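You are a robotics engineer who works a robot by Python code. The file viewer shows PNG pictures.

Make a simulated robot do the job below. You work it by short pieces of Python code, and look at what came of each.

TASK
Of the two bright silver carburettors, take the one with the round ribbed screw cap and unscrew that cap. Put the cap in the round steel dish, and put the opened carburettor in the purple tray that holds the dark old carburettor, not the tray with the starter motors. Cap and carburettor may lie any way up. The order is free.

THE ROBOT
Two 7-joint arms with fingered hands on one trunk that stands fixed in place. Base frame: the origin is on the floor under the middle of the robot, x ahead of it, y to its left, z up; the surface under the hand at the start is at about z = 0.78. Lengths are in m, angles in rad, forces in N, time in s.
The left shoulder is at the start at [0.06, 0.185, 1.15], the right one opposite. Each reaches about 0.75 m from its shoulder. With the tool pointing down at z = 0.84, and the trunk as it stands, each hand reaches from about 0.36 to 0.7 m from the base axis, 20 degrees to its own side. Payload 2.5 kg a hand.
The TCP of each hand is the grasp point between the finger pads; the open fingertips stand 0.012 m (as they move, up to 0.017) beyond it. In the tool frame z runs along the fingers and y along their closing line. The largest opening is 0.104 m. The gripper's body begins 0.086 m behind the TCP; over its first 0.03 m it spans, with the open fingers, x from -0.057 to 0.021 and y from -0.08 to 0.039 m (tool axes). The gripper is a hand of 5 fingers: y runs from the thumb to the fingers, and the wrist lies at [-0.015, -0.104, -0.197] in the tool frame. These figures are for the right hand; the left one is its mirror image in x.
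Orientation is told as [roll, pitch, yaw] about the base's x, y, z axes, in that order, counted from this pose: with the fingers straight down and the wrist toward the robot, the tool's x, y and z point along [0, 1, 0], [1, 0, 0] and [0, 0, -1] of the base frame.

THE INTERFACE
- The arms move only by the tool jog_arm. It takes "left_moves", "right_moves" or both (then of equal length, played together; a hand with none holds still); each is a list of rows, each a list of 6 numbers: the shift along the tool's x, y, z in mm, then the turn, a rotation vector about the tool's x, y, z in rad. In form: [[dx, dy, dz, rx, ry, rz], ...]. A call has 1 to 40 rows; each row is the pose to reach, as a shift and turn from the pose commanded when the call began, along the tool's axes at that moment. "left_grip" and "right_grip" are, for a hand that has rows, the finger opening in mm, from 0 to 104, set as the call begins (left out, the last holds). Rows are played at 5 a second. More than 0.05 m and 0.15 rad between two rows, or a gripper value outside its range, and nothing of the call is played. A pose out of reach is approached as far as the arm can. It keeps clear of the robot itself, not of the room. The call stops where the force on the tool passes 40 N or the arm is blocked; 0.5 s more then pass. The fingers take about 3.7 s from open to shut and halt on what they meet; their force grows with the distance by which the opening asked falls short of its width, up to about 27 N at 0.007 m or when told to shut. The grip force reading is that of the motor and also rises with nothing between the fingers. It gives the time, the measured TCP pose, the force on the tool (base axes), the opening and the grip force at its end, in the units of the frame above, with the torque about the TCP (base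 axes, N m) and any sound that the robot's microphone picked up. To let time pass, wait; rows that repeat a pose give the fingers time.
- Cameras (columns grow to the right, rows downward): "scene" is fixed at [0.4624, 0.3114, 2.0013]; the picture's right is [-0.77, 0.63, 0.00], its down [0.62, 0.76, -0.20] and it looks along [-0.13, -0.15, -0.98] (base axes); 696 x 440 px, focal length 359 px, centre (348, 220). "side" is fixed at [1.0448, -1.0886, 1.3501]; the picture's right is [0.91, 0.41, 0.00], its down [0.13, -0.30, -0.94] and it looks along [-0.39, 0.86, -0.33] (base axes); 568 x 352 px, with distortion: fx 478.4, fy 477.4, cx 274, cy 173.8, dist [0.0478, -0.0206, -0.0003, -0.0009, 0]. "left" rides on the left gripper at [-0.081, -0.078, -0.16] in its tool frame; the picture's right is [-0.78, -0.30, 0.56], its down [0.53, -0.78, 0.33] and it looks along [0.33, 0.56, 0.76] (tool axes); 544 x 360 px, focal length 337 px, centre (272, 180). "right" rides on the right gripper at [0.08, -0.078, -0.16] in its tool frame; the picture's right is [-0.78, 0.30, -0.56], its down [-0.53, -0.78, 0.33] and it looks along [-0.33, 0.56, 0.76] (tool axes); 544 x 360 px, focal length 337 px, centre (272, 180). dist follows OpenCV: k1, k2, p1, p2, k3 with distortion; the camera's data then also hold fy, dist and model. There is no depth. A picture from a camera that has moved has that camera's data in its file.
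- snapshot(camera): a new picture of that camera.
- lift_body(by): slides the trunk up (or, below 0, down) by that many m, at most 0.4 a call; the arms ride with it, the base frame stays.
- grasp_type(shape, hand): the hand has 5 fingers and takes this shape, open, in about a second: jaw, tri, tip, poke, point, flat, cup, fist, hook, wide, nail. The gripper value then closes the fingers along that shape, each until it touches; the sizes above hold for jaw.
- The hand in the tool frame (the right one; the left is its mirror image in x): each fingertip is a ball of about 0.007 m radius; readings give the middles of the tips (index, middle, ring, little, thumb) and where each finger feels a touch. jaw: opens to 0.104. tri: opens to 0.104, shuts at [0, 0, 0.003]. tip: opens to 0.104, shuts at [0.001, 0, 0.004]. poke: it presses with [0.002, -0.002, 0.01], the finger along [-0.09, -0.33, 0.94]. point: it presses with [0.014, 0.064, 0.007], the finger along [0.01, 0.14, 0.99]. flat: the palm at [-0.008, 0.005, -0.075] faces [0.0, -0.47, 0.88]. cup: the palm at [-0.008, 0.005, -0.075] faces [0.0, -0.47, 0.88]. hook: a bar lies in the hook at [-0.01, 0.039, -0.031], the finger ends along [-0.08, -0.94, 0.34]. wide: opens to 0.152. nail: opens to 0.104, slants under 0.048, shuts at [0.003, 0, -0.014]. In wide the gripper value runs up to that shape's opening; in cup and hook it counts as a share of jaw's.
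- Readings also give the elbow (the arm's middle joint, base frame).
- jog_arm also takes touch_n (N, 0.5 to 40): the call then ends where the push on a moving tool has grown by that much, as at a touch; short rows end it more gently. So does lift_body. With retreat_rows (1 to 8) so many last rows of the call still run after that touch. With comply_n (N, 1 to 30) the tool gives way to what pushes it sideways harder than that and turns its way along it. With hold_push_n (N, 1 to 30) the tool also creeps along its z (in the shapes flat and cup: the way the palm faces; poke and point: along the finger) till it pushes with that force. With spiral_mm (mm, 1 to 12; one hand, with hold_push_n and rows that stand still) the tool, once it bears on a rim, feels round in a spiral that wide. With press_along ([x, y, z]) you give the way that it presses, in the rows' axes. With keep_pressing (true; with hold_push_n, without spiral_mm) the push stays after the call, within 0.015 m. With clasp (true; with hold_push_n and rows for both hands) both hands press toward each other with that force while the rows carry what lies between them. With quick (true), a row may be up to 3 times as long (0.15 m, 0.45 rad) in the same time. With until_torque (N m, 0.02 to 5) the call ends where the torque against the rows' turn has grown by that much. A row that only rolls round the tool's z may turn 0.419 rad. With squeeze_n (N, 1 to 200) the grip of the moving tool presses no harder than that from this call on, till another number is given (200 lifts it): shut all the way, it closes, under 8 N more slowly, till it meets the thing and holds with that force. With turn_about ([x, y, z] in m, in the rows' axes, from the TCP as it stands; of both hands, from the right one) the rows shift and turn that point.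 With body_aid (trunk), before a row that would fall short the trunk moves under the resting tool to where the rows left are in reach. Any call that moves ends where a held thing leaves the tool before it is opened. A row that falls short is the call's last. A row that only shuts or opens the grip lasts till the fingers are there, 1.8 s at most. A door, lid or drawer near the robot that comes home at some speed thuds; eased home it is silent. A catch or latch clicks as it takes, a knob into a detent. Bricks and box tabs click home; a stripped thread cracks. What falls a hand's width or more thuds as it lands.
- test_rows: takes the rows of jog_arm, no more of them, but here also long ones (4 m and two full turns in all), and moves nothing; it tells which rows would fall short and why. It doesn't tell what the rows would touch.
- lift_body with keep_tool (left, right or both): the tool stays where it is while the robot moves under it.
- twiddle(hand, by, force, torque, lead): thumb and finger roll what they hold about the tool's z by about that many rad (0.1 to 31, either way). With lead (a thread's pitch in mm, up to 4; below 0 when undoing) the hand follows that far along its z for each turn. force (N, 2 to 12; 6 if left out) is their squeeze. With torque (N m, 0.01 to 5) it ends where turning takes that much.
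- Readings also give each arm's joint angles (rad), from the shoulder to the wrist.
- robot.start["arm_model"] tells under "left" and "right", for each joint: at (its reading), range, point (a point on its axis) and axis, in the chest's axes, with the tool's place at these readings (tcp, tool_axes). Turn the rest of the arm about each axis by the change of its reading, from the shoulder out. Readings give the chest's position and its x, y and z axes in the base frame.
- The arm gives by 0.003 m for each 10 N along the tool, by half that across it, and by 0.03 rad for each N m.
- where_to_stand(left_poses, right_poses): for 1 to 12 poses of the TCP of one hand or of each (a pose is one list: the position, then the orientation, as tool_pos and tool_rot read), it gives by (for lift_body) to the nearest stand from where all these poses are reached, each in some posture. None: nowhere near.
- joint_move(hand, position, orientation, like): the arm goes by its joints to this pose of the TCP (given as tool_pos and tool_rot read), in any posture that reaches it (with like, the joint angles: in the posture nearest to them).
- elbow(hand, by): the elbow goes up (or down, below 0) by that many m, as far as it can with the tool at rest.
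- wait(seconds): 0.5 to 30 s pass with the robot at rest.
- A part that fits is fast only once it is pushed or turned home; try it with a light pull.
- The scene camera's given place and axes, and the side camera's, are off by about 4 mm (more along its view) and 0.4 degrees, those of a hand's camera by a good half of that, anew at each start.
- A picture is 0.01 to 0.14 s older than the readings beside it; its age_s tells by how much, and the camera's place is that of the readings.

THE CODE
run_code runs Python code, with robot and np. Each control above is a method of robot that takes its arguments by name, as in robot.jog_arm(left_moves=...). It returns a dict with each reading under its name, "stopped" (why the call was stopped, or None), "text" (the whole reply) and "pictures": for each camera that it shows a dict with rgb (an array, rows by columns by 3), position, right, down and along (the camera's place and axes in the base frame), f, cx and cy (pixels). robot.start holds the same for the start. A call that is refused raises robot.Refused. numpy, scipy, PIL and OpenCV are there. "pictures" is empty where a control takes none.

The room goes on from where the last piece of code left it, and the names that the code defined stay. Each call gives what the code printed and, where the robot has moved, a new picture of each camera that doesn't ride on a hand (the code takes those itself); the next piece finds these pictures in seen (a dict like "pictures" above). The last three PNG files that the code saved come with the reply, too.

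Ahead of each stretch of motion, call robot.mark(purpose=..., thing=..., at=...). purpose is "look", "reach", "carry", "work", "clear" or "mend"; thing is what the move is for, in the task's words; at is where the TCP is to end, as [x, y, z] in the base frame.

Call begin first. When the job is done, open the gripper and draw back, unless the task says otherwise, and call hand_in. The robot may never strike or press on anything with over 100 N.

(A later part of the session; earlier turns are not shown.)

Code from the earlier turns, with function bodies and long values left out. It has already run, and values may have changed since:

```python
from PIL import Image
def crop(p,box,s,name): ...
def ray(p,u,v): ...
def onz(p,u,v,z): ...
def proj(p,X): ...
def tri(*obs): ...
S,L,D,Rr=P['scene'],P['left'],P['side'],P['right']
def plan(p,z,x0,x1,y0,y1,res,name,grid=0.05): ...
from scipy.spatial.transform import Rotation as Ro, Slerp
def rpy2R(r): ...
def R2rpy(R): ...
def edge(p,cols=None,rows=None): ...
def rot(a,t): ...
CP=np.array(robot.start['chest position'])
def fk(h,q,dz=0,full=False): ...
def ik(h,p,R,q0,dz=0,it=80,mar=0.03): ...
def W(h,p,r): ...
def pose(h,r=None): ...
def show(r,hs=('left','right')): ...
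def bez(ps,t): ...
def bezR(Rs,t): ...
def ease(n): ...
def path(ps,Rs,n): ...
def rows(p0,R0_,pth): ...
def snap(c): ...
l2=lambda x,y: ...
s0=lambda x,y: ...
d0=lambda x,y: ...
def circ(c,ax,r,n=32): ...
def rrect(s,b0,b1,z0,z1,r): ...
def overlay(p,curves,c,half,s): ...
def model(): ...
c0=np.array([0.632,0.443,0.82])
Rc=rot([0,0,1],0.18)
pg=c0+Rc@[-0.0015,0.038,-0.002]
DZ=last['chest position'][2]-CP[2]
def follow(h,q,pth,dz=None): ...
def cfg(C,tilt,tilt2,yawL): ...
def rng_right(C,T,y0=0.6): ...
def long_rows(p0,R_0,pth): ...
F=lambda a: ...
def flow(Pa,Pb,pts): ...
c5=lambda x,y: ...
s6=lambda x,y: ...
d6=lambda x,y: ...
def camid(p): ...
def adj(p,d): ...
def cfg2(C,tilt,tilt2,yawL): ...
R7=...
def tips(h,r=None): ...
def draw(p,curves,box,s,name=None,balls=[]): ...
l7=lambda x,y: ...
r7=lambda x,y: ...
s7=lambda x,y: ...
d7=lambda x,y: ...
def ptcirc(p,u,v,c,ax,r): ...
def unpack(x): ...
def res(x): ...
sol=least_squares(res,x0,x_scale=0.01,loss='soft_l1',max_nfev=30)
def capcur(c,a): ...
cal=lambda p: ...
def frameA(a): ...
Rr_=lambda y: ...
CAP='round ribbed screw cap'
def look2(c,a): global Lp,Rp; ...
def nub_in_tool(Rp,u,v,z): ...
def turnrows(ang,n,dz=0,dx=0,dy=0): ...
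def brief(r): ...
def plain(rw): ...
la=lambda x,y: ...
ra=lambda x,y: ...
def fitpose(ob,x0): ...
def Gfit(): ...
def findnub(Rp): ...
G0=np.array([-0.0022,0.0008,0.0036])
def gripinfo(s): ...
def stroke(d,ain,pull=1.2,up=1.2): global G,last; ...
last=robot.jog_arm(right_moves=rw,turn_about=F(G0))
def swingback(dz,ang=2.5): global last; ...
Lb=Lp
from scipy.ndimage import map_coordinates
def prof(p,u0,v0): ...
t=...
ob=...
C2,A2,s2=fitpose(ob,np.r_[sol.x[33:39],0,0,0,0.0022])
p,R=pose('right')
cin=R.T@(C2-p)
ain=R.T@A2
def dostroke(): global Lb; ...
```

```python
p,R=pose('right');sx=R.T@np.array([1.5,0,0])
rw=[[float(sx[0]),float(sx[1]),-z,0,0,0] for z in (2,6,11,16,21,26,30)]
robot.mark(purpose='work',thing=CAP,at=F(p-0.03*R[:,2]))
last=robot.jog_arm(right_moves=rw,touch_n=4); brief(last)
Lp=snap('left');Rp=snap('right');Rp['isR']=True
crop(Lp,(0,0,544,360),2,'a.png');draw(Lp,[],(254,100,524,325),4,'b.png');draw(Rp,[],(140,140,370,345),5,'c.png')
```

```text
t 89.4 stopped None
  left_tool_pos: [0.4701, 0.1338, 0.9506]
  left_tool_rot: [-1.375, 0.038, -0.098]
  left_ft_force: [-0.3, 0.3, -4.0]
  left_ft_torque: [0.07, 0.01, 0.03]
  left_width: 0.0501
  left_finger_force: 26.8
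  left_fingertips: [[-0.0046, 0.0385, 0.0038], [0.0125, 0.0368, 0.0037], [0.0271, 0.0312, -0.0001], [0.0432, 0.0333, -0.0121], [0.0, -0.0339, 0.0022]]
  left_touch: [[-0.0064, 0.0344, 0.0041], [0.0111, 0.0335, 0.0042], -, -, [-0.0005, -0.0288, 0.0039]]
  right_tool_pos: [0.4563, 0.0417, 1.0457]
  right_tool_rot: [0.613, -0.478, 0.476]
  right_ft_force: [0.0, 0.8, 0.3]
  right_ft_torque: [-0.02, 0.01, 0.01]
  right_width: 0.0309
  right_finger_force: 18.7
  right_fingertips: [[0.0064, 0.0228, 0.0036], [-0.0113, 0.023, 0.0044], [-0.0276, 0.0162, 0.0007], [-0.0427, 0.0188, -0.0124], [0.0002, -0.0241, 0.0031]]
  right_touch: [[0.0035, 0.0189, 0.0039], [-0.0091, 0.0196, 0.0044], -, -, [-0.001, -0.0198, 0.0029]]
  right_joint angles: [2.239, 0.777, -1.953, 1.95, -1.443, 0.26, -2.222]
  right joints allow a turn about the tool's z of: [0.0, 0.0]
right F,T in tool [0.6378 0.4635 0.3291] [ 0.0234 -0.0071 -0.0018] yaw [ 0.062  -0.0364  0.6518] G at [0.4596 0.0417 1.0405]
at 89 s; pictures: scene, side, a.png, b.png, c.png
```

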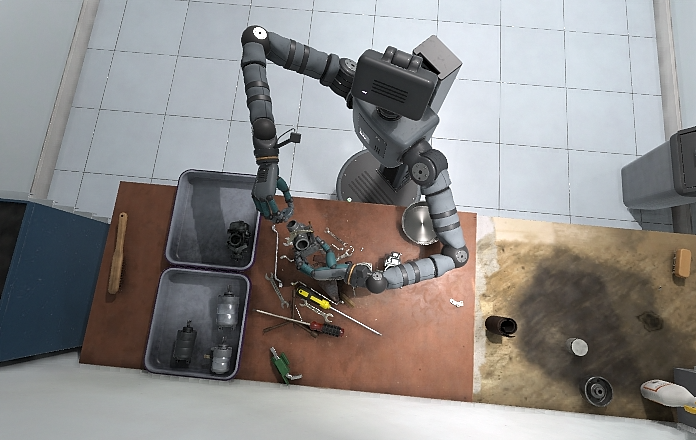

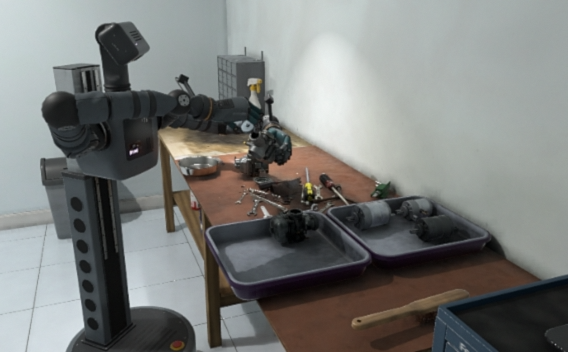

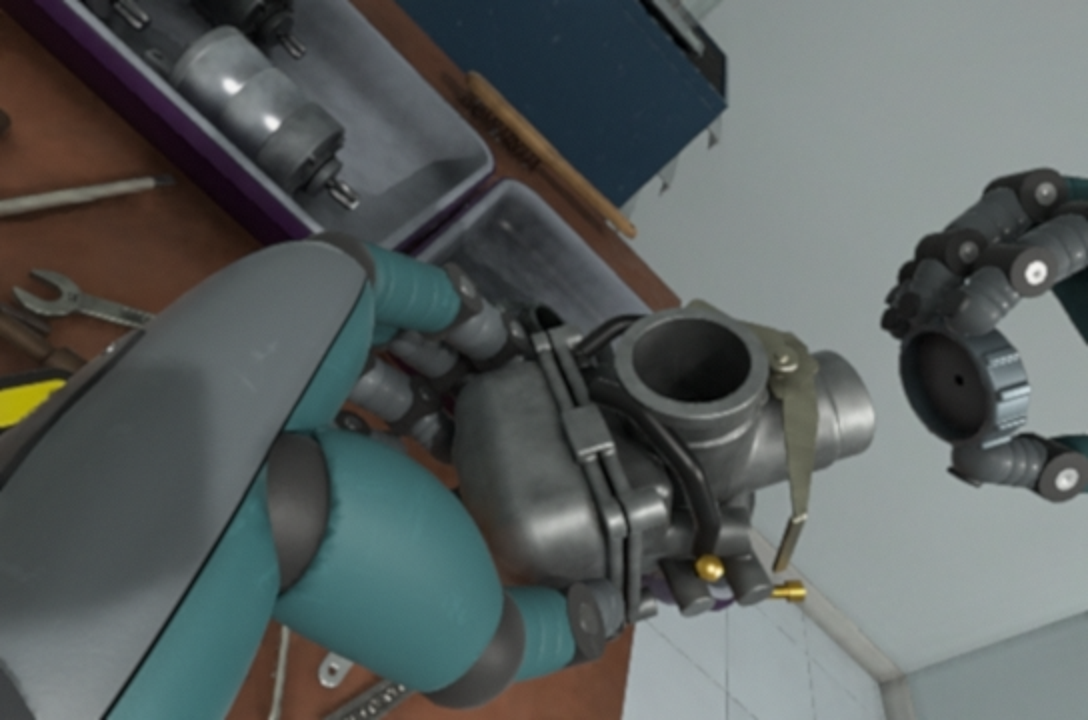

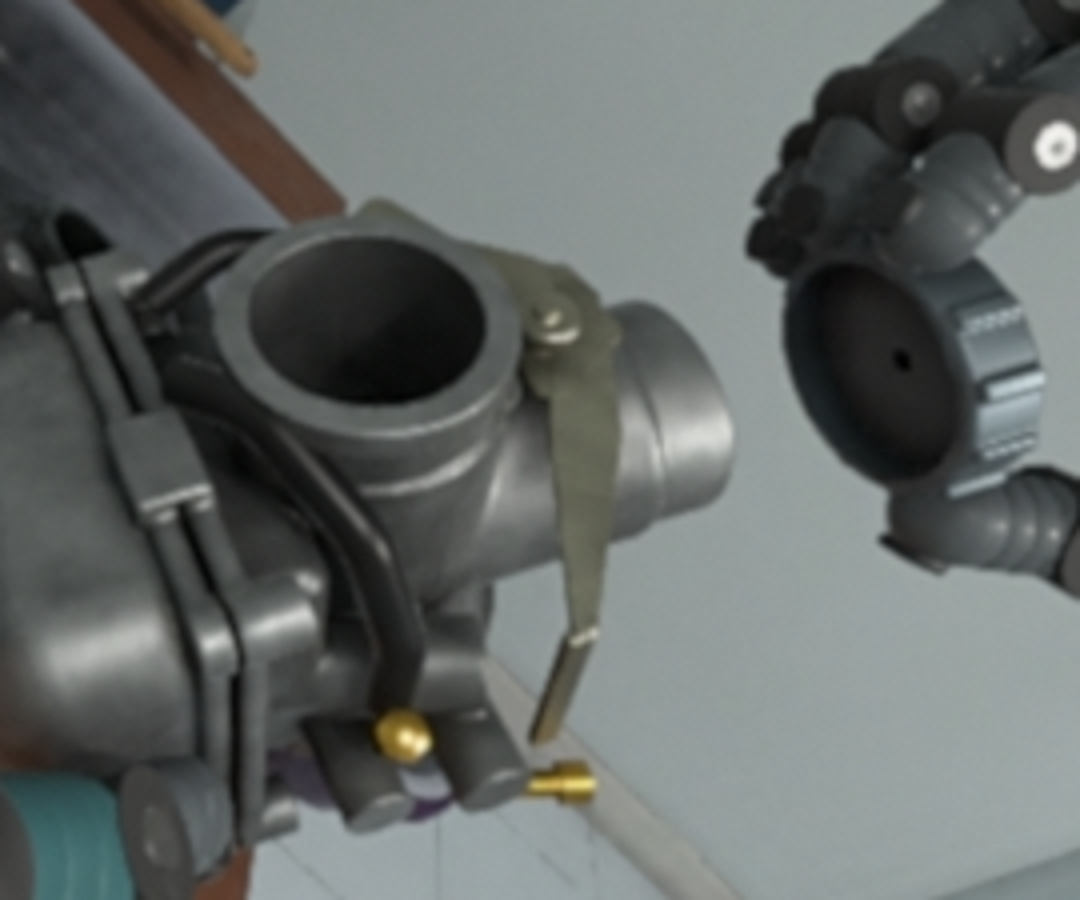

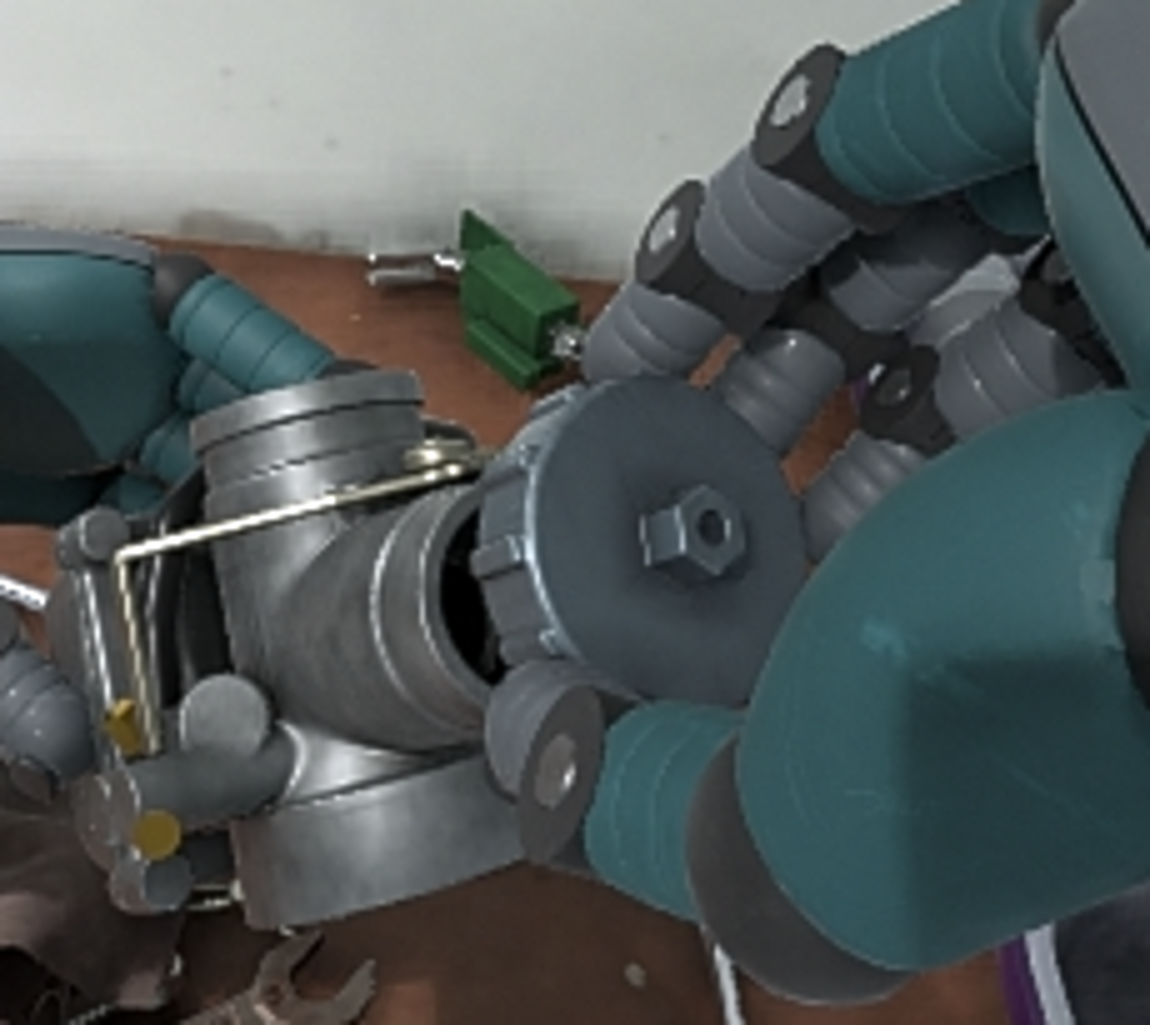

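```python
ob={'bore':[la(367,320)],'pivot':[la(552,316)],'ltip':[la(584,636),ra(122,556)],'brass2':[la(404,735)],'btip':[la(594,783),ra(155,834)],'boss1':[la(375,812)],'boss2':[la(493,788)]}
_,_,s4=fitpose(ob,np.r_[sol.x[33:39],0,0,0,0.0]);gripinfo(s4)
Rm=Ro.from_rotvec(s4.x[3:6]).as_matrix();pL,RL=pose('left');pR,RR=pose('right')
Rct=RL.T@Rm@Rc;ct=RL.T@(Rm@(c0-pg)+s4.x[:3]+s4.x[6:9]-pL);print(Rct,ct)
print('wrist in carb',Rct.T@([.015,-.104,-.197]-ct),'cam',Rct.T@([-.081,-.078,-.16]-ct))
S8=snap('scene');D8=snap('side')
plan(cal(S),0.83,0.40,0.90,-0.40,0.10,0.0005,'a.png',0.05)
plan(cal(S8),0.82,-0.05,0.45,0.0,0.50,0.0005,'b.png',0.05)
uv2=lambda u,v,z:np.array([(u+v)/2**.5,(u-v)/2**.5,z])
tray=lambda z,m=0:np.array([uv2(u,v,z) for u,v in [(.175+m,.43+m),(.52-m,.43+m),(.52-m,.73-m),(.175+m,.73-m),(.175+m,.43+m)]])
draw(cal(D8),[tray(.83),circ([.122,.291,.82],[0,0,1],.072),circ([.122,.291,.78],[0,0,1],.06)],(30,80,400,310),3.8,'c.png');
```

```text
left tips in carb frame (b,s,z)
 [[ 0.0372  0.0343  0.0069]
 [ 0.0366  0.0487 -0.0025]
 [ 0.0316  0.0629 -0.008 ]
 [ 0.0332  0.083  -0.0065]
 [-0.0344  0.0382 -0.0046]]
[[ 0.0679  0.8389 -0.5401]
 [ 0.9896  0.0121  0.1432]
 [ 0.1266 -0.5442 -0.8293]] [-0.0322  0.0003  0.0235]
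wrist in carb [-0.128   0.1583  0.1425] cam [-0.1041  0.058   0.1673]
at 89 s; pictures: a.png, b.png, c.png
```

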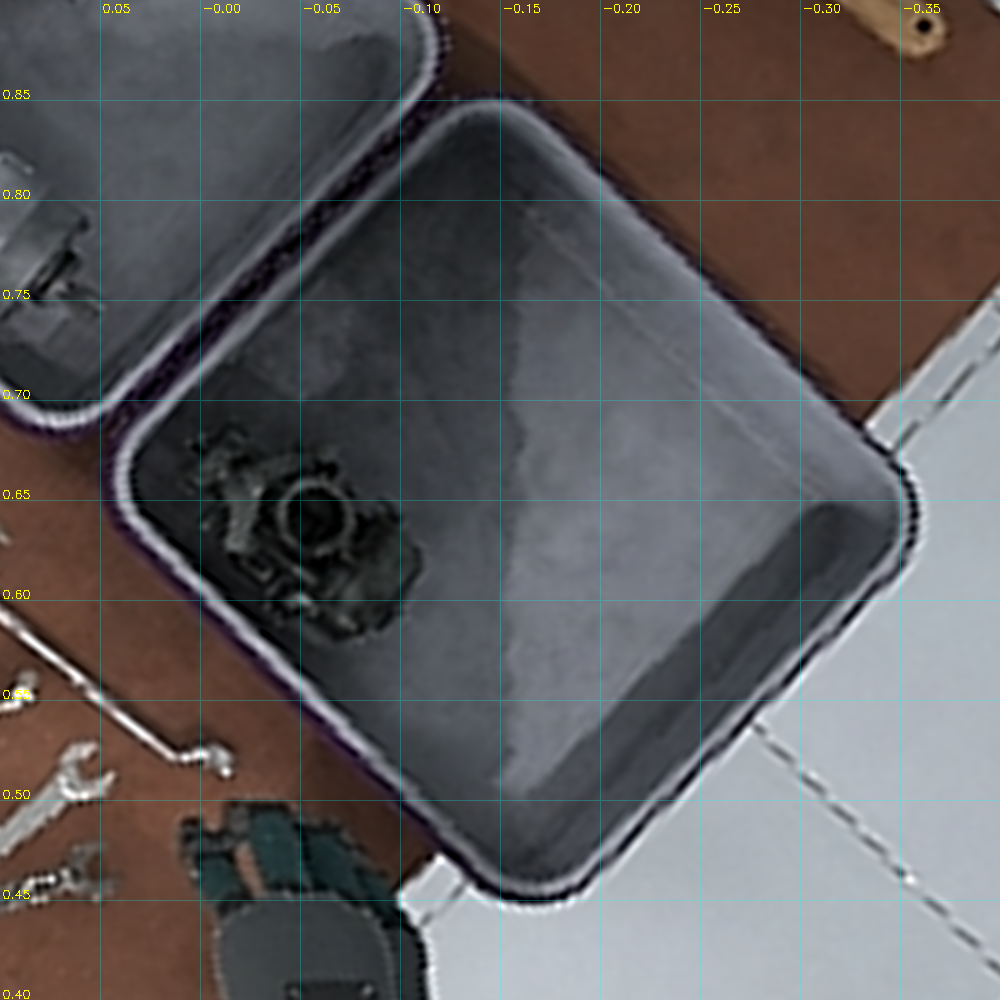

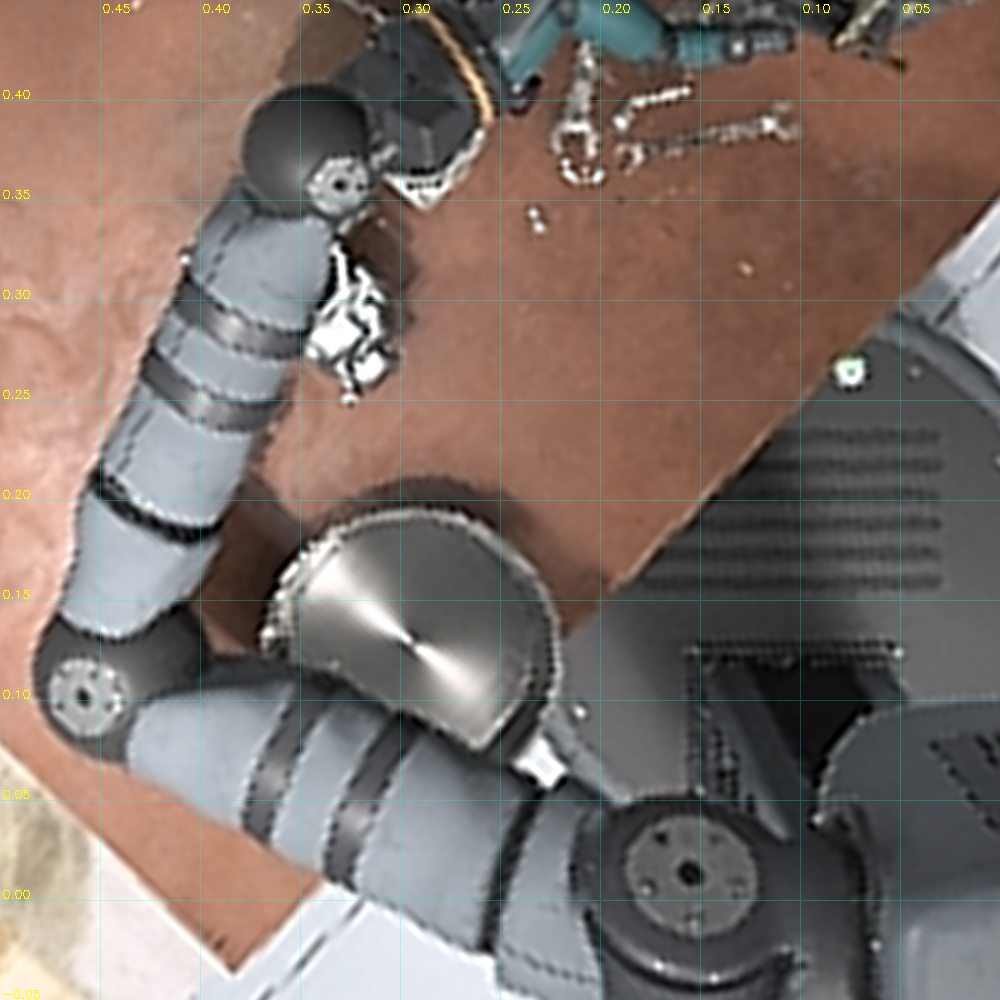

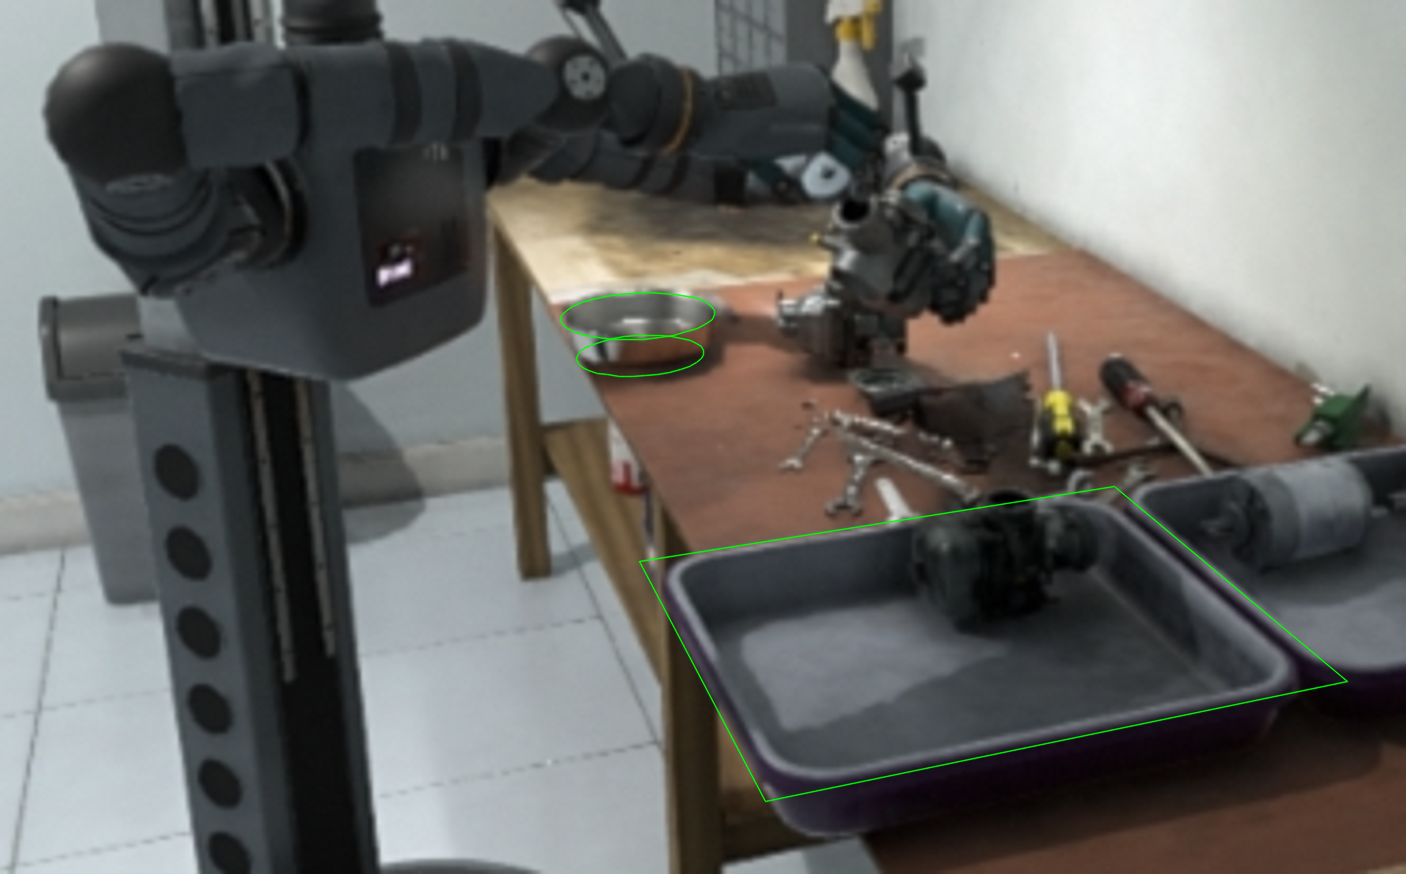

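```python
toUV=lambda P_:np.array([(P_[...,0]+P_[...,1])/2**.5,(P_[...,0]-P_[...,1])/2**.5,P_[...,2]]).T
for uvp,z in [((566/2,155/2),.82),((545/2,190/2),.835),((556/2,105/2),.835),((560/2,130/2),.83)]: print('dark',toUV(onz(cal(R7),*uvp,z)))
for uvp in [(815/2,20/2),(790/2,190/2),(600/2,237/2)]: print('rim inner',toUV(onz(cal(R7),*uvp,.83)))
def place(u,v,z,yaw,tl=0):
    Rcw=rot([0,0,1],yaw)@rot([1,0,0],-tl);Rh=Rcw@Rct.T;return uv2(u,v,z)-Rh@ct,Rh
ppl,Rpl=place(.272,.558,.823,np.radians(38))
ppre,Rpre=place(.272,.556,.888,np.radians(38),0.15)
pw=np.array([0.38,-0.03,1.17]);Rw=rot([0,0,1],0.15)@RR
n=22
lp=path([pL,[0.53,-0.05,0.95],ppre+[-0.01,0.02,0.03],ppre],[RL,bezR([RL,Rpre],0.35),Rpre],n)
rp=path([pR,pR-0.08*RR[:,2],pw],[RR,Rw],12);rp=rp+[rp[-1]]*(n-12)
qL=np.array(last['left_joint angles']);qR=np.array(last['right_joint angles'])
def blobs(h,q,p,R,dz):
    pts=fk(h,q,dz,True)[2];sx=1 if h=='right' else -1;o=[]
    for a,b,r in [(pts[1],pts[3],.05),(pts[3],pts[5],.042),(pts[5],p+R@[-.015*sx,0,-.08],.042)]:
        o+=[(a+(b-a)*t,r) for t in np.linspace(0,1,6)]
    o+=[(p+R@[.08*sx,-.078,-.16],.03),(p+R@[.04*sx,-.09,-.18],.02),(p+R@[-.015*sx,.035,-.03],.04),(p+R@[0,-.04,-.03],.025),(p,.03)]
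    if h=='left' and HOLD:o+=[(p+R@ct,.05),(p+R@(ct+Rct@[0,-.045,0]),.02)]
    return o
def clear(a,b): return min(np.linalg.norm(x-y)-r-s for x,r in a for y,s in b)
HOLD=True
ql,qr=qL,qR
for (a,Ra_),(b,Rb_) in zip(lp+[(ppl,Rpl)],rp+[rp[-1]]):
    ql,el=ik('left',a,Ra_,ql,DZ);qr,er=ik('right',b,Rb_,qr,DZ);pl=fk('left',ql,DZ,True)[2]
    print(round(clear(blobs('left',ql,a,Ra_,DZ),blobs('right',qr,b,Rb_,DZ)),3),round(el,4),round(er,4),'carb uvz',toUV(a+Ra_@ct).round(3),'elb',pl[3].round(2),round(np.linalg.norm(pl[5]-pl[1]),3))
print(ql,qr)
rwl,rwr=rows(pL,RL,lp),rows(pR,RR,rp)
print(robot.test_rows(left_moves=rwl+long_rows(pL,RL,[(ppl,Rpl)]),right_moves=rwr+[rwr[-1]])['text'])
```

```text
dark [0.3454 0.4869 0.82  ]
dark [0.3556 0.4568 0.835 ]
dark [0.358  0.5132 0.835 ]
dark [0.3525 0.4993 0.83  ]
rim inner [0.1948 0.6061 0.83  ]
rim inner [0.1927 0.4888 0.83  ]
rim inner [0.3143 0.4341 0.83  ]
0.0 0.0 0.0001 carb uvz [0.401 0.266 0.977] elb [0.15 0.42 0.93] 0.359
0.006 0.0001 0.0 carb uvz [0.395 0.279 0.977] elb [0.16 0.42 0.93] 0.355
0.017 0.0001 0.0001 carb uvz [0.387 0.295 0.976] elb [0.17 0.42 0.93] 0.349
0.034 0.0 0.0001 carb uvz [0.378 0.314 0.974] elb [0.18 0.41 0.94] 0.344
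0.052 0.0 0.0 carb uvz [0.367 0.335 0.972] elb [0.2  0.41 0.94] 0.339
0.073 0.0001 0.0 carb uvz [0.356 0.357 0.97 ] elb [0.21 0.4  0.95] 0.336
0.086 0.0001 0.0 carb uvz [0.345 0.38  0.966] elb [0.23 0.38 0.94] 0.334
0.069 0.0001 0.0 carb uvz [0.334 0.403 0.962] elb [0.25 0.36 0.94] 0.334
0.056 0.0001 0.0 carb uvz [0.323 0.425 0.957] elb [0.26 0.34 0.93] 0.337
0.048 0.0001 0.0 carb uvz [0.313 0.446 0.952] elb [0.28 0.32 0.93] 0.342
0.048 0.0 0.0 carb uvz [0.304 0.465 0.946] elb [0.29 0.29 0.93] 0.348
0.051 0.0 0.0001 carb uvz [0.296 0.483 0.939] elb [0.3  0.27 0.93] 0.357
0.057 0.0 0.0001 carb uvz [0.289 0.498 0.933] elb [0.31 0.24 0.93] 0.367
0.067 0.0 0.0001 carb uvz [0.283 0.512 0.926] elb [0.32 0.22 0.93] 0.378
0.081 0.0 0.0001 carb uvz [0.279 0.523 0.919] elb [0.32 0.2  0.94] 0.39
0.088 0.0 0.0001 carb uvz [0.275 0.532 0.913] elb [0.32 0.18 0.94] 0.401
0.094 0.0 0.0001 carb uvz [0.273 0.54  0.907] elb [0.32 0.16 0.95] 0.413
0.1 0.0 0.0001 carb uvz [0.272 0.546 0.901] elb [0.32 0.14 0.95] 0.424
0.104 0.0 0.0001 carb uvz [0.272 0.55  0.897] elb [0.32 0.13 0.95] 0.433
0.107 0.0 0.0001 carb uvz [0.272 0.553 0.893] elb [0.32 0.12 0.96] 0.442
0.11 0.0 0.0001 carb uvz [0.272 0.555 0.89 ] elb [0.31 0.11 0.96] 0.448
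0.111 0.0 0.0001 carb uvz [0.272 0.556 0.888] elb [0.31 0.1  0.96] 0.452
0.142 0.0 0.0001 carb uvz [0.272 0.558 0.823] elb [0.3  0.08 0.95] 0.476
[ 1.2787 -0.3109 -1.382   1.0338  0.2447 -1.4945  2.1292] [ 2.2519  0.9918 -1.4934  1.8111 -0.814   0.8276 -2.7439]
every row is in reach
left fingertips at the last pose, as now bent (base frame): [[0.594, -0.153, 0.829], [0.585, -0.142, 0.82], [0.572, -0.134, 0.814], [0.561, -0.117, 0.816], [0.535, -0.194, 0.817]]
right fingertips at the last pose, as now bent (base frame): [[0.392, -0.013, 1.18], [0.404, -0.021, 1.172], [0.411, -0.036, 1.163], [0.424, -0.051, 1.165], [0.363, -0.041, 1.156]]
at 89 s; pictures: scene, side
```

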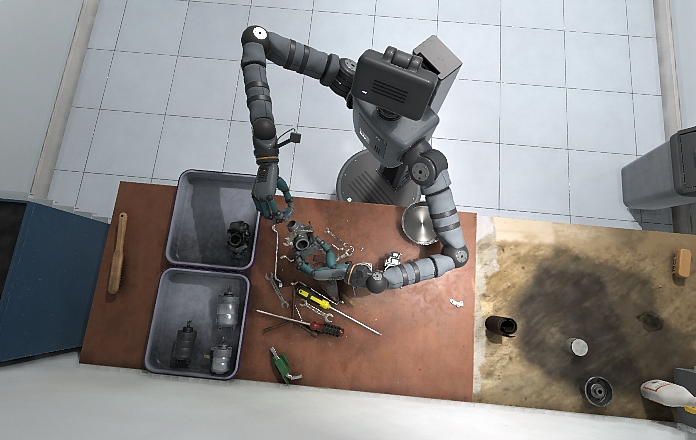

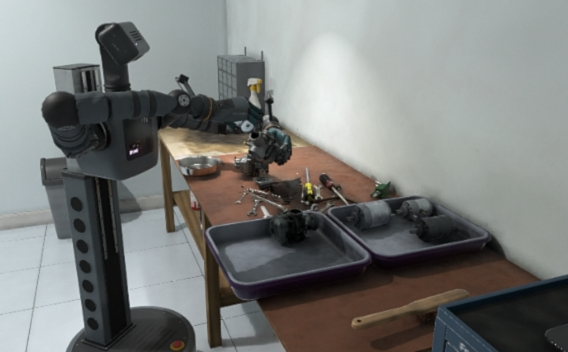

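```python
UP=0.10;DZ2=DZ+UP
up=np.array([0,0,UP])
pdish=np.array([0.132,0.288,0.812])
for pitch in (-0.15,-0.25,-0.35):
  for yaw in (1.7,1.9,2.1):
    Rd=rpy2R([0,pitch,yaw])
    q,e=follow('right',qR,path([pR+up,pw+up],[RR,Rw],5)+path([pw+up,[0.27,0.27,1.05],pdish+[0,0,.1],pdish],[Rw,Rd],20),DZ2)
    pts=fk('right',q,DZ2,True)[2]
    print(pitch,yaw,round(e,4),q.round(2),'elb',pts[3].round(2),'wr',pts[5].round(2),'cam',(pdish+Rd@[.08,-.078,-.16]).round(3),W('right',pdish-up,[0,pitch,yaw]))
for u,v,yw in [(.272,.555,37),(.27,.55,35),(.27,.545,35)]:
    a,Ra_=place(u,v,.823,np.radians(yw));q,e=ik('left',a,Ra_,ql,DZ2);pts=fk('left',q,DZ2,True)[2];print(e,q.round(2),np.linalg.norm(pts[5]-pts[1]),W('left',a-up,R2rpy(Ra_)))
print('chest',tri((cal(S8),363.5,135),(cal(D8),30+395/3.8,80+270/3.8)))
o,d=ray(cal(D8),30+480/3.8,80+330/3.8);print(o+d*(0.09-o[1])/d[1]);o,d=ray(cal(D8),30+340/3.8,80+380/3.8);print(o+d*(-0.09-o[1])/d[1])
```

```text
-0.15 1.7 0.0002 [ 1.14 -0.37 -1.84  1.68 -2.39  0.82 -2.55] elb [ 0.28 -0.07  1.01] wr [0.16 0.16 0.99] cam [0.066 0.178 0.959] None
-0.15 1.9 0.0452 [ 1.17 -0.37 -1.82  1.59 -2.09  0.7  -2.94] elb [ 0.28 -0.07  1.02] wr [0.19 0.17 0.99] cam [0.089 0.167 0.959] None
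-0.15 2.1 0.0312 [ 1.39 -0.37 -1.96  1.67 -1.95  0.45 -2.97] elb [ 0.3  -0.07  1.07] wr [0.19 0.15 0.99] cam [0.114 0.16  0.959] None
-0.25 1.7 0.0002 [ 1.3  -0.37 -1.97  1.73 -2.58  0.61 -2.21] elb [ 0.29 -0.07  1.05] wr [0.17 0.14 0.98] cam [0.068 0.163 0.948] 0.0
-0.25 1.9 0.047 [ 1.34 -0.37 -1.97  1.64 -2.19  0.41 -2.68] elb [ 0.3  -0.07  1.06] wr [0.19 0.15 0.98] cam [0.094 0.153 0.948] 0.0
-0.25 2.1 0.0238 [ 1.43 -0.37 -2.03  1.65 -1.92  0.27 -2.97] elb [ 0.3  -0.07  1.08] wr [0.2  0.14 0.98] cam [0.121 0.148 0.948] 0.0
-0.35 1.7 0.0002 [ 1.27 -0.32 -2.02  1.77 -2.83  0.55 -2.03] elb [ 0.3  -0.08  1.04] wr [0.17 0.13 0.96] cam [0.069 0.151 0.936] 0.0
-0.35 1.9 0.0486 [ 1.22 -0.28 -1.94  1.66 -2.29  0.38 -2.73] elb [ 0.3  -0.09  1.03] wr [0.2  0.14 0.96] cam [0.098 0.141 0.936] 0.0
-0.35 2.1 0.02 [ 1.46 -0.37 -2.1   1.63 -1.91  0.08 -2.97] elb [ 0.3  -0.07  1.08] wr [0.22 0.14 0.96] cam [0.128 0.137 0.936] 0.0
9.02171882874031e-05 [ 1.1  -0.33 -1.52  0.87  0.13 -1.29  2.25] 0.4928167307699271 None
6.594864069369626e-05 [ 1.1  -0.28 -1.52  0.96  0.13 -1.29  2.24] 0.4846675436501977 -0.1
5.779725868379891e-05 [ 1.09 -0.26 -1.52  1.    0.13 -1.31  2.24] 0.4799366196468325 -0.1
chest (array([ 0.1197, -0.0321,  0.9514]), [0.0, 0.0])
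[0.0969 0.09   0.8628]
[ 0.1073 -0.09    0.8789]
at 89 s; pictures: scene, side
```

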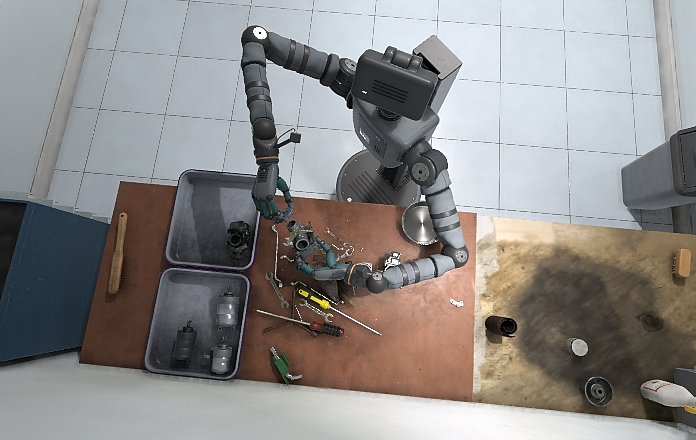

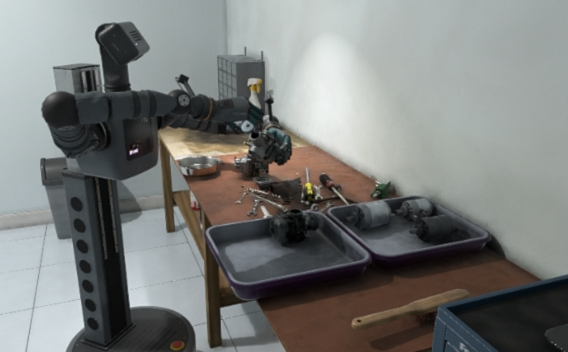

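```python
def boxd(P_,lo,hi): return np.linalg.norm(np.maximum(np.maximum(np.array(lo)-P_,P_-np.array(hi)),0))
def bodyclear(bl,dz):
    z=1.15+dz
    return min(min(boxd(x,[-.1,-.115,z-.155],[.125,.115,z+.08]),boxd(x,[-.15,-.08,0],[.04,.08,z]),np.linalg.norm(x-[.06,.17,z])-.065)-r for x,r in bl)
qs=np.array([1.3,-0.3,-1.97,1.73,-2.4,0.7,-2.21]);out=[]
pdish=np.array([0.138,0.286,0.812])
for UP in (0.06,0.10,0.13):
  for roll in (-0.3,-0.15,0,0.15,0.3):
    for pitch in (-0.2,-0.3,-0.4):
      for yaw in (1.3,1.5,1.7,1.9):
        Rd=rpy2R([roll,pitch,yaw]);q,e=ik('right',pdish,Rd,qs,DZ+UP,mar=0.12,it=40)
        if e<1e-3:
            pts=fk('right',q,DZ+UP,True)[2]
            q2,e2=ik('right',pdish+[0.02,0,.04],Rd,q,DZ+UP,mar=0.08,it=40)
            c=min(bodyclear(blobs('right',q,pdish,Rd,DZ+UP)[7:],DZ+UP),bodyclear(blobs('right',q2,pdish+[.02,0,.04],Rd,DZ+UP)[7:],DZ+UP))
            out.append((round(c,3),UP,roll,pitch,yaw,q.round(2),pts[5].round(2),(pdish+Rd@[.08,-.078,-.16]).round(3)))
for UP in (0.06,0.10,0.13):
    for o in sorted([o for o in out if o[1]==UP],key=lambda o:-o[0])[:9]:print(*o)
```

```text
0.012 0.06 0.3 -0.3 1.7 [ 1.38 -0.28 -1.89  1.64 -1.76  0.33 -2.83] [0.23 0.14 0.96] [0.125 0.157 0.958]
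0.01 0.06 0.15 -0.3 1.7 [ 1.35 -0.28 -1.86  1.74 -2.25  0.48 -2.45] [0.2  0.14 0.97] [0.099 0.155 0.952]
0.008 0.06 0 -0.3 1.7 [ 1.23 -0.28 -1.81  1.83 -2.5   0.71 -2.4 ] [0.17 0.13 0.97] [0.074 0.155 0.942]
0.007 0.06 0.3 -0.3 1.5 [ 1.26 -0.24 -1.85  1.78 -2.4   0.53 -2.2 ] [0.2  0.13 0.96] [0.1   0.162 0.958]
0.003 0.06 0.3 -0.4 1.5 [ 1.18 -0.18 -1.85  1.81 -2.58  0.48 -2.16] [0.2  0.11 0.94] [0.099 0.148 0.944]
-0.0 0.06 0 -0.3 1.9 [ 1.3  -0.28 -1.82  1.72 -2.11  0.52 -2.83] [0.2  0.14 0.97] [0.102 0.145 0.942]
0.0 0.06 0.15 -0.2 1.7 [ 0.96 -0.28 -1.57  1.7  -2.19  0.94 -2.88] [0.2  0.15 0.98] [0.097 0.17  0.963]
-0.001 0.06 0.15 -0.3 1.5 [ 1.25 -0.28 -1.84  1.84 -2.6   0.72 -2.09] [0.17 0.13 0.97] [0.074 0.165 0.952]
-0.002 0.06 0.15 -0.4 1.5 [ 1.09 -0.19 -1.81  1.88 -2.74  0.71 -2.18] [0.17 0.11 0.95] [0.073 0.152 0.938]
0.029 0.1 0.3 -0.2 1.5 [ 1.19 -0.28 -1.88  1.65 -2.28  0.56 -2.35] [0.2  0.14 0.97] [0.101 0.177 0.969]
0.025 0.1 0.15 -0.2 1.7 [ 1.05 -0.28 -1.76  1.63 -2.18  0.72 -2.8 ] [0.2  0.15 0.98] [0.097 0.17  0.963]
0.015 0.1 0.3 -0.3 1.5 [ 1.17 -0.24 -1.93  1.69 -2.49  0.46 -2.21] [0.2  0.13 0.96] [0.1   0.162 0.958]
0.014 0.1 0 -0.2 1.7 [ 0.93 -0.28 -1.72  1.71 -2.46  0.89 -2.75] [0.17 0.15 0.98] [0.073 0.168 0.953]
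0.013 0.1 0.15 -0.2 1.5 [ 1.03 -0.28 -1.8   1.72 -2.51  0.82 -2.38] [0.17 0.14 0.98] [0.075 0.18  0.963]
0.01 0.1 0.15 -0.3 1.7 [ 1.24 -0.28 -1.94  1.67 -2.33  0.43 -2.47] [0.2  0.14 0.97] [0.099 0.155 0.952]
0.009 0.1 0 -0.3 1.7 [ 1.16 -0.28 -1.92  1.75 -2.61  0.63 -2.36] [0.17 0.13 0.97] [0.074 0.155 0.942]
0.007 0.1 0.3 -0.2 1.3 [ 1.11 -0.27 -1.88  1.75 -2.62  0.76 -1.98] [0.17 0.13 0.97] [0.08  0.186 0.969]
0.006 0.1 0.15 -0.3 1.5 [ 1.15 -0.27 -1.92  1.77 -2.7   0.66 -2.1 ] [0.17 0.13 0.97] [0.074 0.165 0.952]
0.032 0.13 0.3 -0.2 1.5 [ 1.11 -0.28 -1.93  1.58 -2.32  0.51 -2.38] [0.2  0.14 0.97] [0.101 0.177 0.969]
0.025 0.13 0.15 -0.2 1.7 [ 1.01 -0.28 -1.83  1.56 -2.2   0.64 -2.82] [0.2  0.15 0.98] [0.097 0.17  0.963]
0.017 0.13 0.3 -0.3 1.5 [ 1.11 -0.24 -1.98  1.62 -2.54  0.4  -2.21] [0.2  0.13 0.96] [0.1   0.162 0.958]
0.015 0.13 0 -0.2 1.7 [ 0.94 -0.28 -1.82  1.64 -2.5   0.78 -2.7 ] [0.17 0.15 0.98] [0.073 0.168 0.953]
0.014 0.13 0.15 -0.2 1.5 [ 1.01 -0.28 -1.88  1.66 -2.56  0.73 -2.35] [0.17 0.14 0.98] [0.075 0.18  0.963]
0.014 0.13 0.15 -0.3 1.5 [ 1.02 -0.24 -1.94  1.69 -2.74  0.62 -2.2 ] [0.17 0.13 0.97] [0.074 0.165 0.952]
0.013 0.13 0.3 -0.3 1.3 [ 0.45 -0.12 -1.52  1.71 -2.74  0.84 -2.73] [0.17 0.12 0.96] [0.076 0.172 0.958]
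0.012 0.13 0.3 -0.2 1.3 [ 1.04 -0.26 -1.93  1.68 -2.68  0.7  -1.99] [0.17 0.13 0.97] [0.08  0.186 0.969]
0.01 0.13 0 -0.3 1.7 [ 1.1  -0.28 -1.98  1.68 -2.69  0.57 -2.34] [0.17 0.13 0.97] [0.074 0.155 0.942]
at 89 s; pictures: none, as the robot has not moved
```

```python
for UP in (0.0,0.04,0.06,0.08):
    print(UP,[W('left',place(u,v,.821,np.radians(yw))[0]-[0,0,UP],R2rpy(place(u,v,.821,np.radians(yw))[1])) for u,v,yw in [(.272,.558,38),(.271,.55,36),(.271,.543,36)]])
for UP in (0.08,0.10,0.12): print(UP,[W('right',pdish+[0,0,dz-UP],[.3,-.2,1.5]) for dz in (-0.008,0.04)])
```

```text
0.0 [-0.1, None, 0.0]
0.04 [-0.1, -0.1, -0.1]
0.06 [-0.1, -0.1, -0.1]
0.08 [None, -0.1, -0.1]
0.08 [0.0, 0.0]
0.1 [0.0, 0.0]
0.12 [0.0, 0.0]
at 89 s; pictures: scene, side
```

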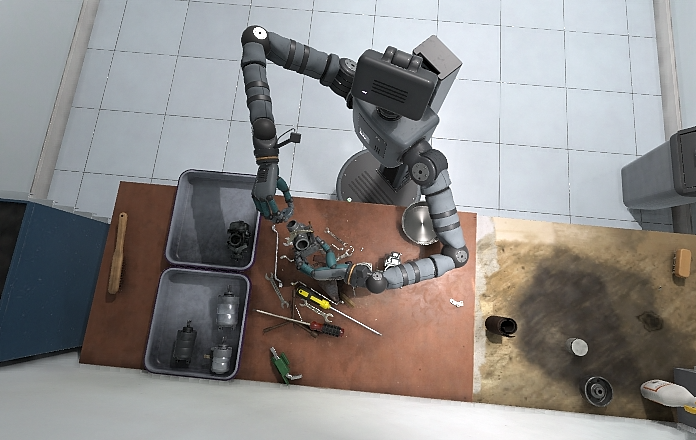

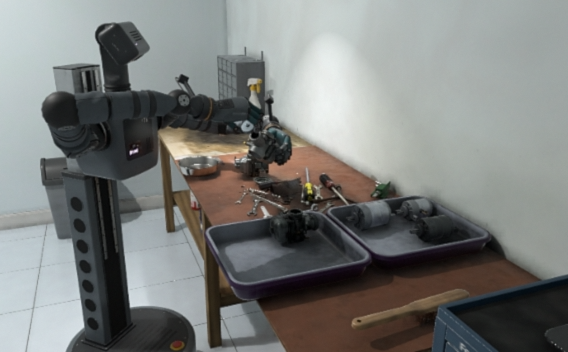

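```python
for UP in (0.0,0.05,0.08,0.10):
  for u,v,yw in [(.272,.556,37),(.271,.546,36)]:
    a,Ra_=place(u,v,.819-UP,np.radians(yw))
    ex=long_rows(pL,RL,path([ppre,a],[Rpre,Ra_],8))
    print(UP,v,robot.test_rows(left_moves=rwl+ex,right_moves=rwr+[rwr[-1]]*8)['text'].split('left fingertips')[0][:400])
```

```text
0.0 0.556 every row is in reach

0.0 0.546 every row is in reach

0.05 0.556 every row is in reach

0.05 0.546 every row is in reach

0.08 0.556 every row is in reach

0.08 0.546 every row is in reach

0.1 0.556 every row is in reach

0.1 0.546 every row is in reach
at 89 s; pictures: scene, side
```

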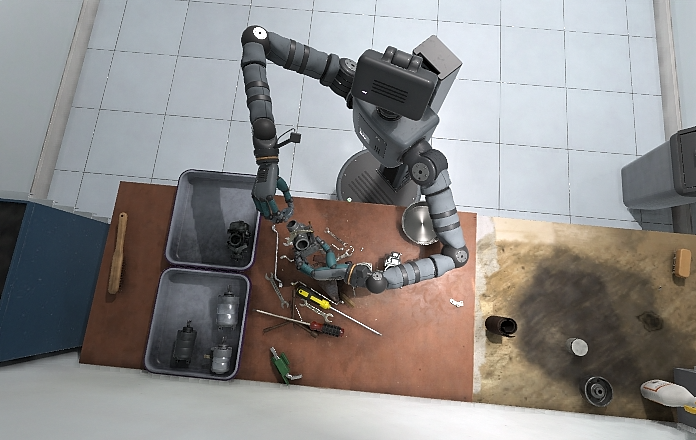

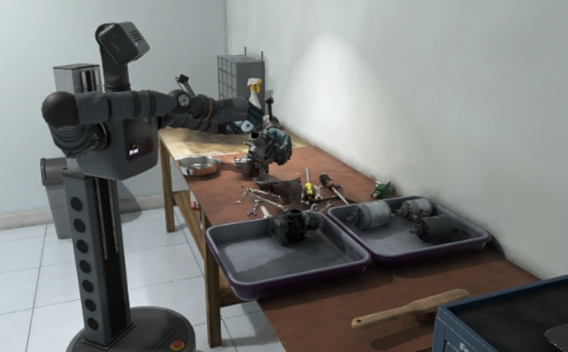

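```python
robot.mark(purpose='carry',thing=CAP,at=F(pR+[0,0,.09]))
last=robot.lift_body(by=0.09,keep_tool='left');show(last)
DZ=last['chest position'][2]-CP[2];pL,RL=pose('left');pR,RR=pose('right')
qL=np.array(last['left_joint angles']);qR=np.array(last['right_joint angles'])
ppl,Rpl=place(.272,.553,.821,np.radians(37))
ppre,Rpre=place(.272,.552,.885,np.radians(37),0.15)
pw=np.array([0.36,-0.01,1.17]);Rw=rot([0,0,1],0.1)@RR
n=20
lp=path([pL,[0.54,-0.05,0.95],ppre+[-0.01,0.02,0.03],ppre],[RL,bezR([RL,Rpre],0.35),Rpre],n)
rp=path([pR,pw],[RR,Rw],9);rp=rp+[rp[-1]]*(n-9)
ql,qr=qL,qR
for (a,Ra_),(b,Rb_) in zip(lp+[(ppl,Rpl)],rp+[rp[-1]]):
    ql,el=ik('left',a,Ra_,ql,DZ);qr,er=ik('right',b,Rb_,qr,DZ);pl=fk('left',ql,DZ,True)[2];br=blobs('right',qr,b,Rb_,DZ)
    print(round(clear(blobs('left',ql,a,Ra_,DZ),br),3),round(bodyclear(br[7:],DZ),3),round(el,4),round(er,4),'carb uvz',toUV(a+Ra_@ct).round(3),'elb',pl[3].round(2),round(np.linalg.norm(pl[5]-pl[1]),3))
print(ql,qr,'Rcam',pw+Rw@[.08,-.078,-.16])
rwl,rwr=rows(pL,RL,lp),rows(pR,RR,rp)
print(robot.test_rows(left_moves=rwl+long_rows(pL,RL,[(ppl,Rpl)]),right_moves=rwr+[rwr[-1]])['text'])
```

```text
t 91.4 stopped None
  left_tool_pos: [0.4697, 0.1342, 0.9501]
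  left_tool_rot: [-1.375, 0.038, -0.098]
  left_ft_force: [-0.6, -0.3, -4.9]
  left_ft_torque: [0.08, -0.01, -0.01]
  left_width: 0.0501
  left_finger_force: 27.7
  left_shape: jaw
  left_fingertips: [[-0.0046, 0.0385, 0.0038], [0.0125, 0.0368, 0.0037], [0.0271, 0.0312, -0.0001], [0.0432, 0.0333, -0.0121], [0.0, -0.0339, 0.0022]]
  left_touch: [[-0.0056, 0.0352, 0.0041], [0.0109, 0.0329, 0.0038], -, -, [0.0012, -0.0296, 0.0022]]
  left_joint angles: [0.433, 1.033, -0.532, 1.681, 2.351, -0.682, 0.159]
  left_elbow: [0.1379, 0.4133, 0.9843]
  right_tool_pos: [0.4561, 0.0408, 1.1351]
  right_tool_rot: [0.613, -0.477, 0.476]
  right_ft_force: [-0.2, -0.4, 0.2]
  right_ft_torque: [0.01, 0.02, 0.01]
  right_width: 0.0309
  right_finger_force: 18.7
  right_shape: jaw
  right_fingertips: [[0.0064, 0.0228, 0.0036], [-0.0113, 0.023, 0.0044], [-0.0276, 0.0162, 0.0007], [-0.0427, 0.0188, -0.0124], [0.0002, -0.0241, 0.0031]]
  right_touch: [[0.0035, 0.0188, 0.0044], [-0.0098, 0.0191, 0.0037], -, -, [-0.0005, -0.0197, 0.0033]]
  right_joint angles: [2.246, 0.777, -1.967, 1.953, -1.445, 0.25, -2.217]
  right_elbow: [0.226, -0.358, 1.2329]
  trunk travel left (down, up): [-0.665, 0.185]
  chest position: [0.0048, 0.0012, 1.1102]
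0.082 0.181 0.0 0.0002 carb uvz [0.401 0.267 0.977] elb [0.14 0.41 0.98] 0.38
0.088 0.179 0.0001 0.0001 carb uvz [0.394 0.282 0.976] elb [0.15 0.41 0.98] 0.375
0.1 0.17 0.0002 0.0001 carb uvz [0.386 0.301 0.975] elb [0.16 0.4  0.99] 0.37
0.114 0.161 0.0001 0.0001 carb uvz [0.376 0.324 0.973] elb [0.18 0.4  0.99] 0.364
0.124 0.152 0.0001 0.0001 carb uvz [0.364 0.348 0.971] elb [0.2  0.39 1.01] 0.36
0.108 0.143 0.0002 0.0001 carb uvz [0.352 0.373 0.967] elb [0.22 0.38 1.01] 0.357
0.093 0.137 0.0 0.0 carb uvz [0.34  0.398 0.963] elb [0.23 0.36 0.99] 0.355
0.082 0.132 0.0001 0.0 carb uvz [0.328 0.422 0.957] elb [0.24 0.33 0.97] 0.356
0.072 0.13 0.0001 0.0002 carb uvz [0.317 0.445 0.951] elb [0.25 0.31 0.95] 0.36
0.065 0.13 0.0001 0.0002 carb uvz [0.306 0.466 0.944] elb [0.25 0.28 0.95] 0.365
0.065 0.13 0.0 0.0002 carb uvz [0.297 0.484 0.937] elb [0.26 0.25 0.94] 0.373
0.072 0.13 0.0 0.0002 carb uvz [0.289 0.5   0.929] elb [0.27 0.23 0.94] 0.382
0.085 0.13 0.0 0.0002 carb uvz [0.283 0.513 0.921] elb [0.27 0.2  0.94] 0.393
0.092 0.13 0.0 0.0002 carb uvz [0.278 0.524 0.914] elb [0.27 0.18 0.94] 0.404
0.099 0.13 0.0 0.0002 carb uvz [0.275 0.533 0.907] elb [0.27 0.16 0.95] 0.416
0.104 0.13 0.0 0.0002 carb uvz [0.273 0.54  0.901] elb [0.27 0.14 0.95] 0.427
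0.108 0.13 0.0 0.0002 carb uvz [0.272 0.545 0.895] elb [0.27 0.13 0.95] 0.438
0.113 0.13 0.0 0.0002 carb uvz [0.272 0.548 0.89 ] elb [0.27 0.11 0.96] 0.447
0.115 0.13 0.0 0.0002 carb uvz [0.272 0.551 0.887] elb [0.27 0.11 0.96] 0.454
0.115 0.13 0.0 0.0002 carb uvz [0.272 0.552 0.885] elb [0.27 0.1  0.96] 0.459
0.137 0.13 0.0 0.0002 carb uvz [0.272 0.553 0.821] elb [0.26 0.08 0.97] 0.489
[ 0.9342 -0.3482 -1.2048  0.9146 -0.1735 -1.3126  2.057 ] [ 2.2938  1.115  -1.7486  2.1977 -1.0925  0.5063 -2.516 ] Rcam [ 0.2483 -0.1143  1.2913]
every row is in reach
left fingertips at the last pose, as now bent (base frame): [[0.592, -0.15, 0.828], [0.583, -0.139, 0.819], [0.57, -0.13, 0.813], [0.559, -0.113, 0.814], [0.533, -0.19, 0.816]]
right fingertips at the last pose, as now bent (base frame): [[0.373, 0.007, 1.181], [0.385, -0.002, 1.172], [0.391, -0.017, 1.163], [0.403, -0.032, 1.166], [0.343, -0.019, 1.157]]
at 91 s; pictures: scene, side
```

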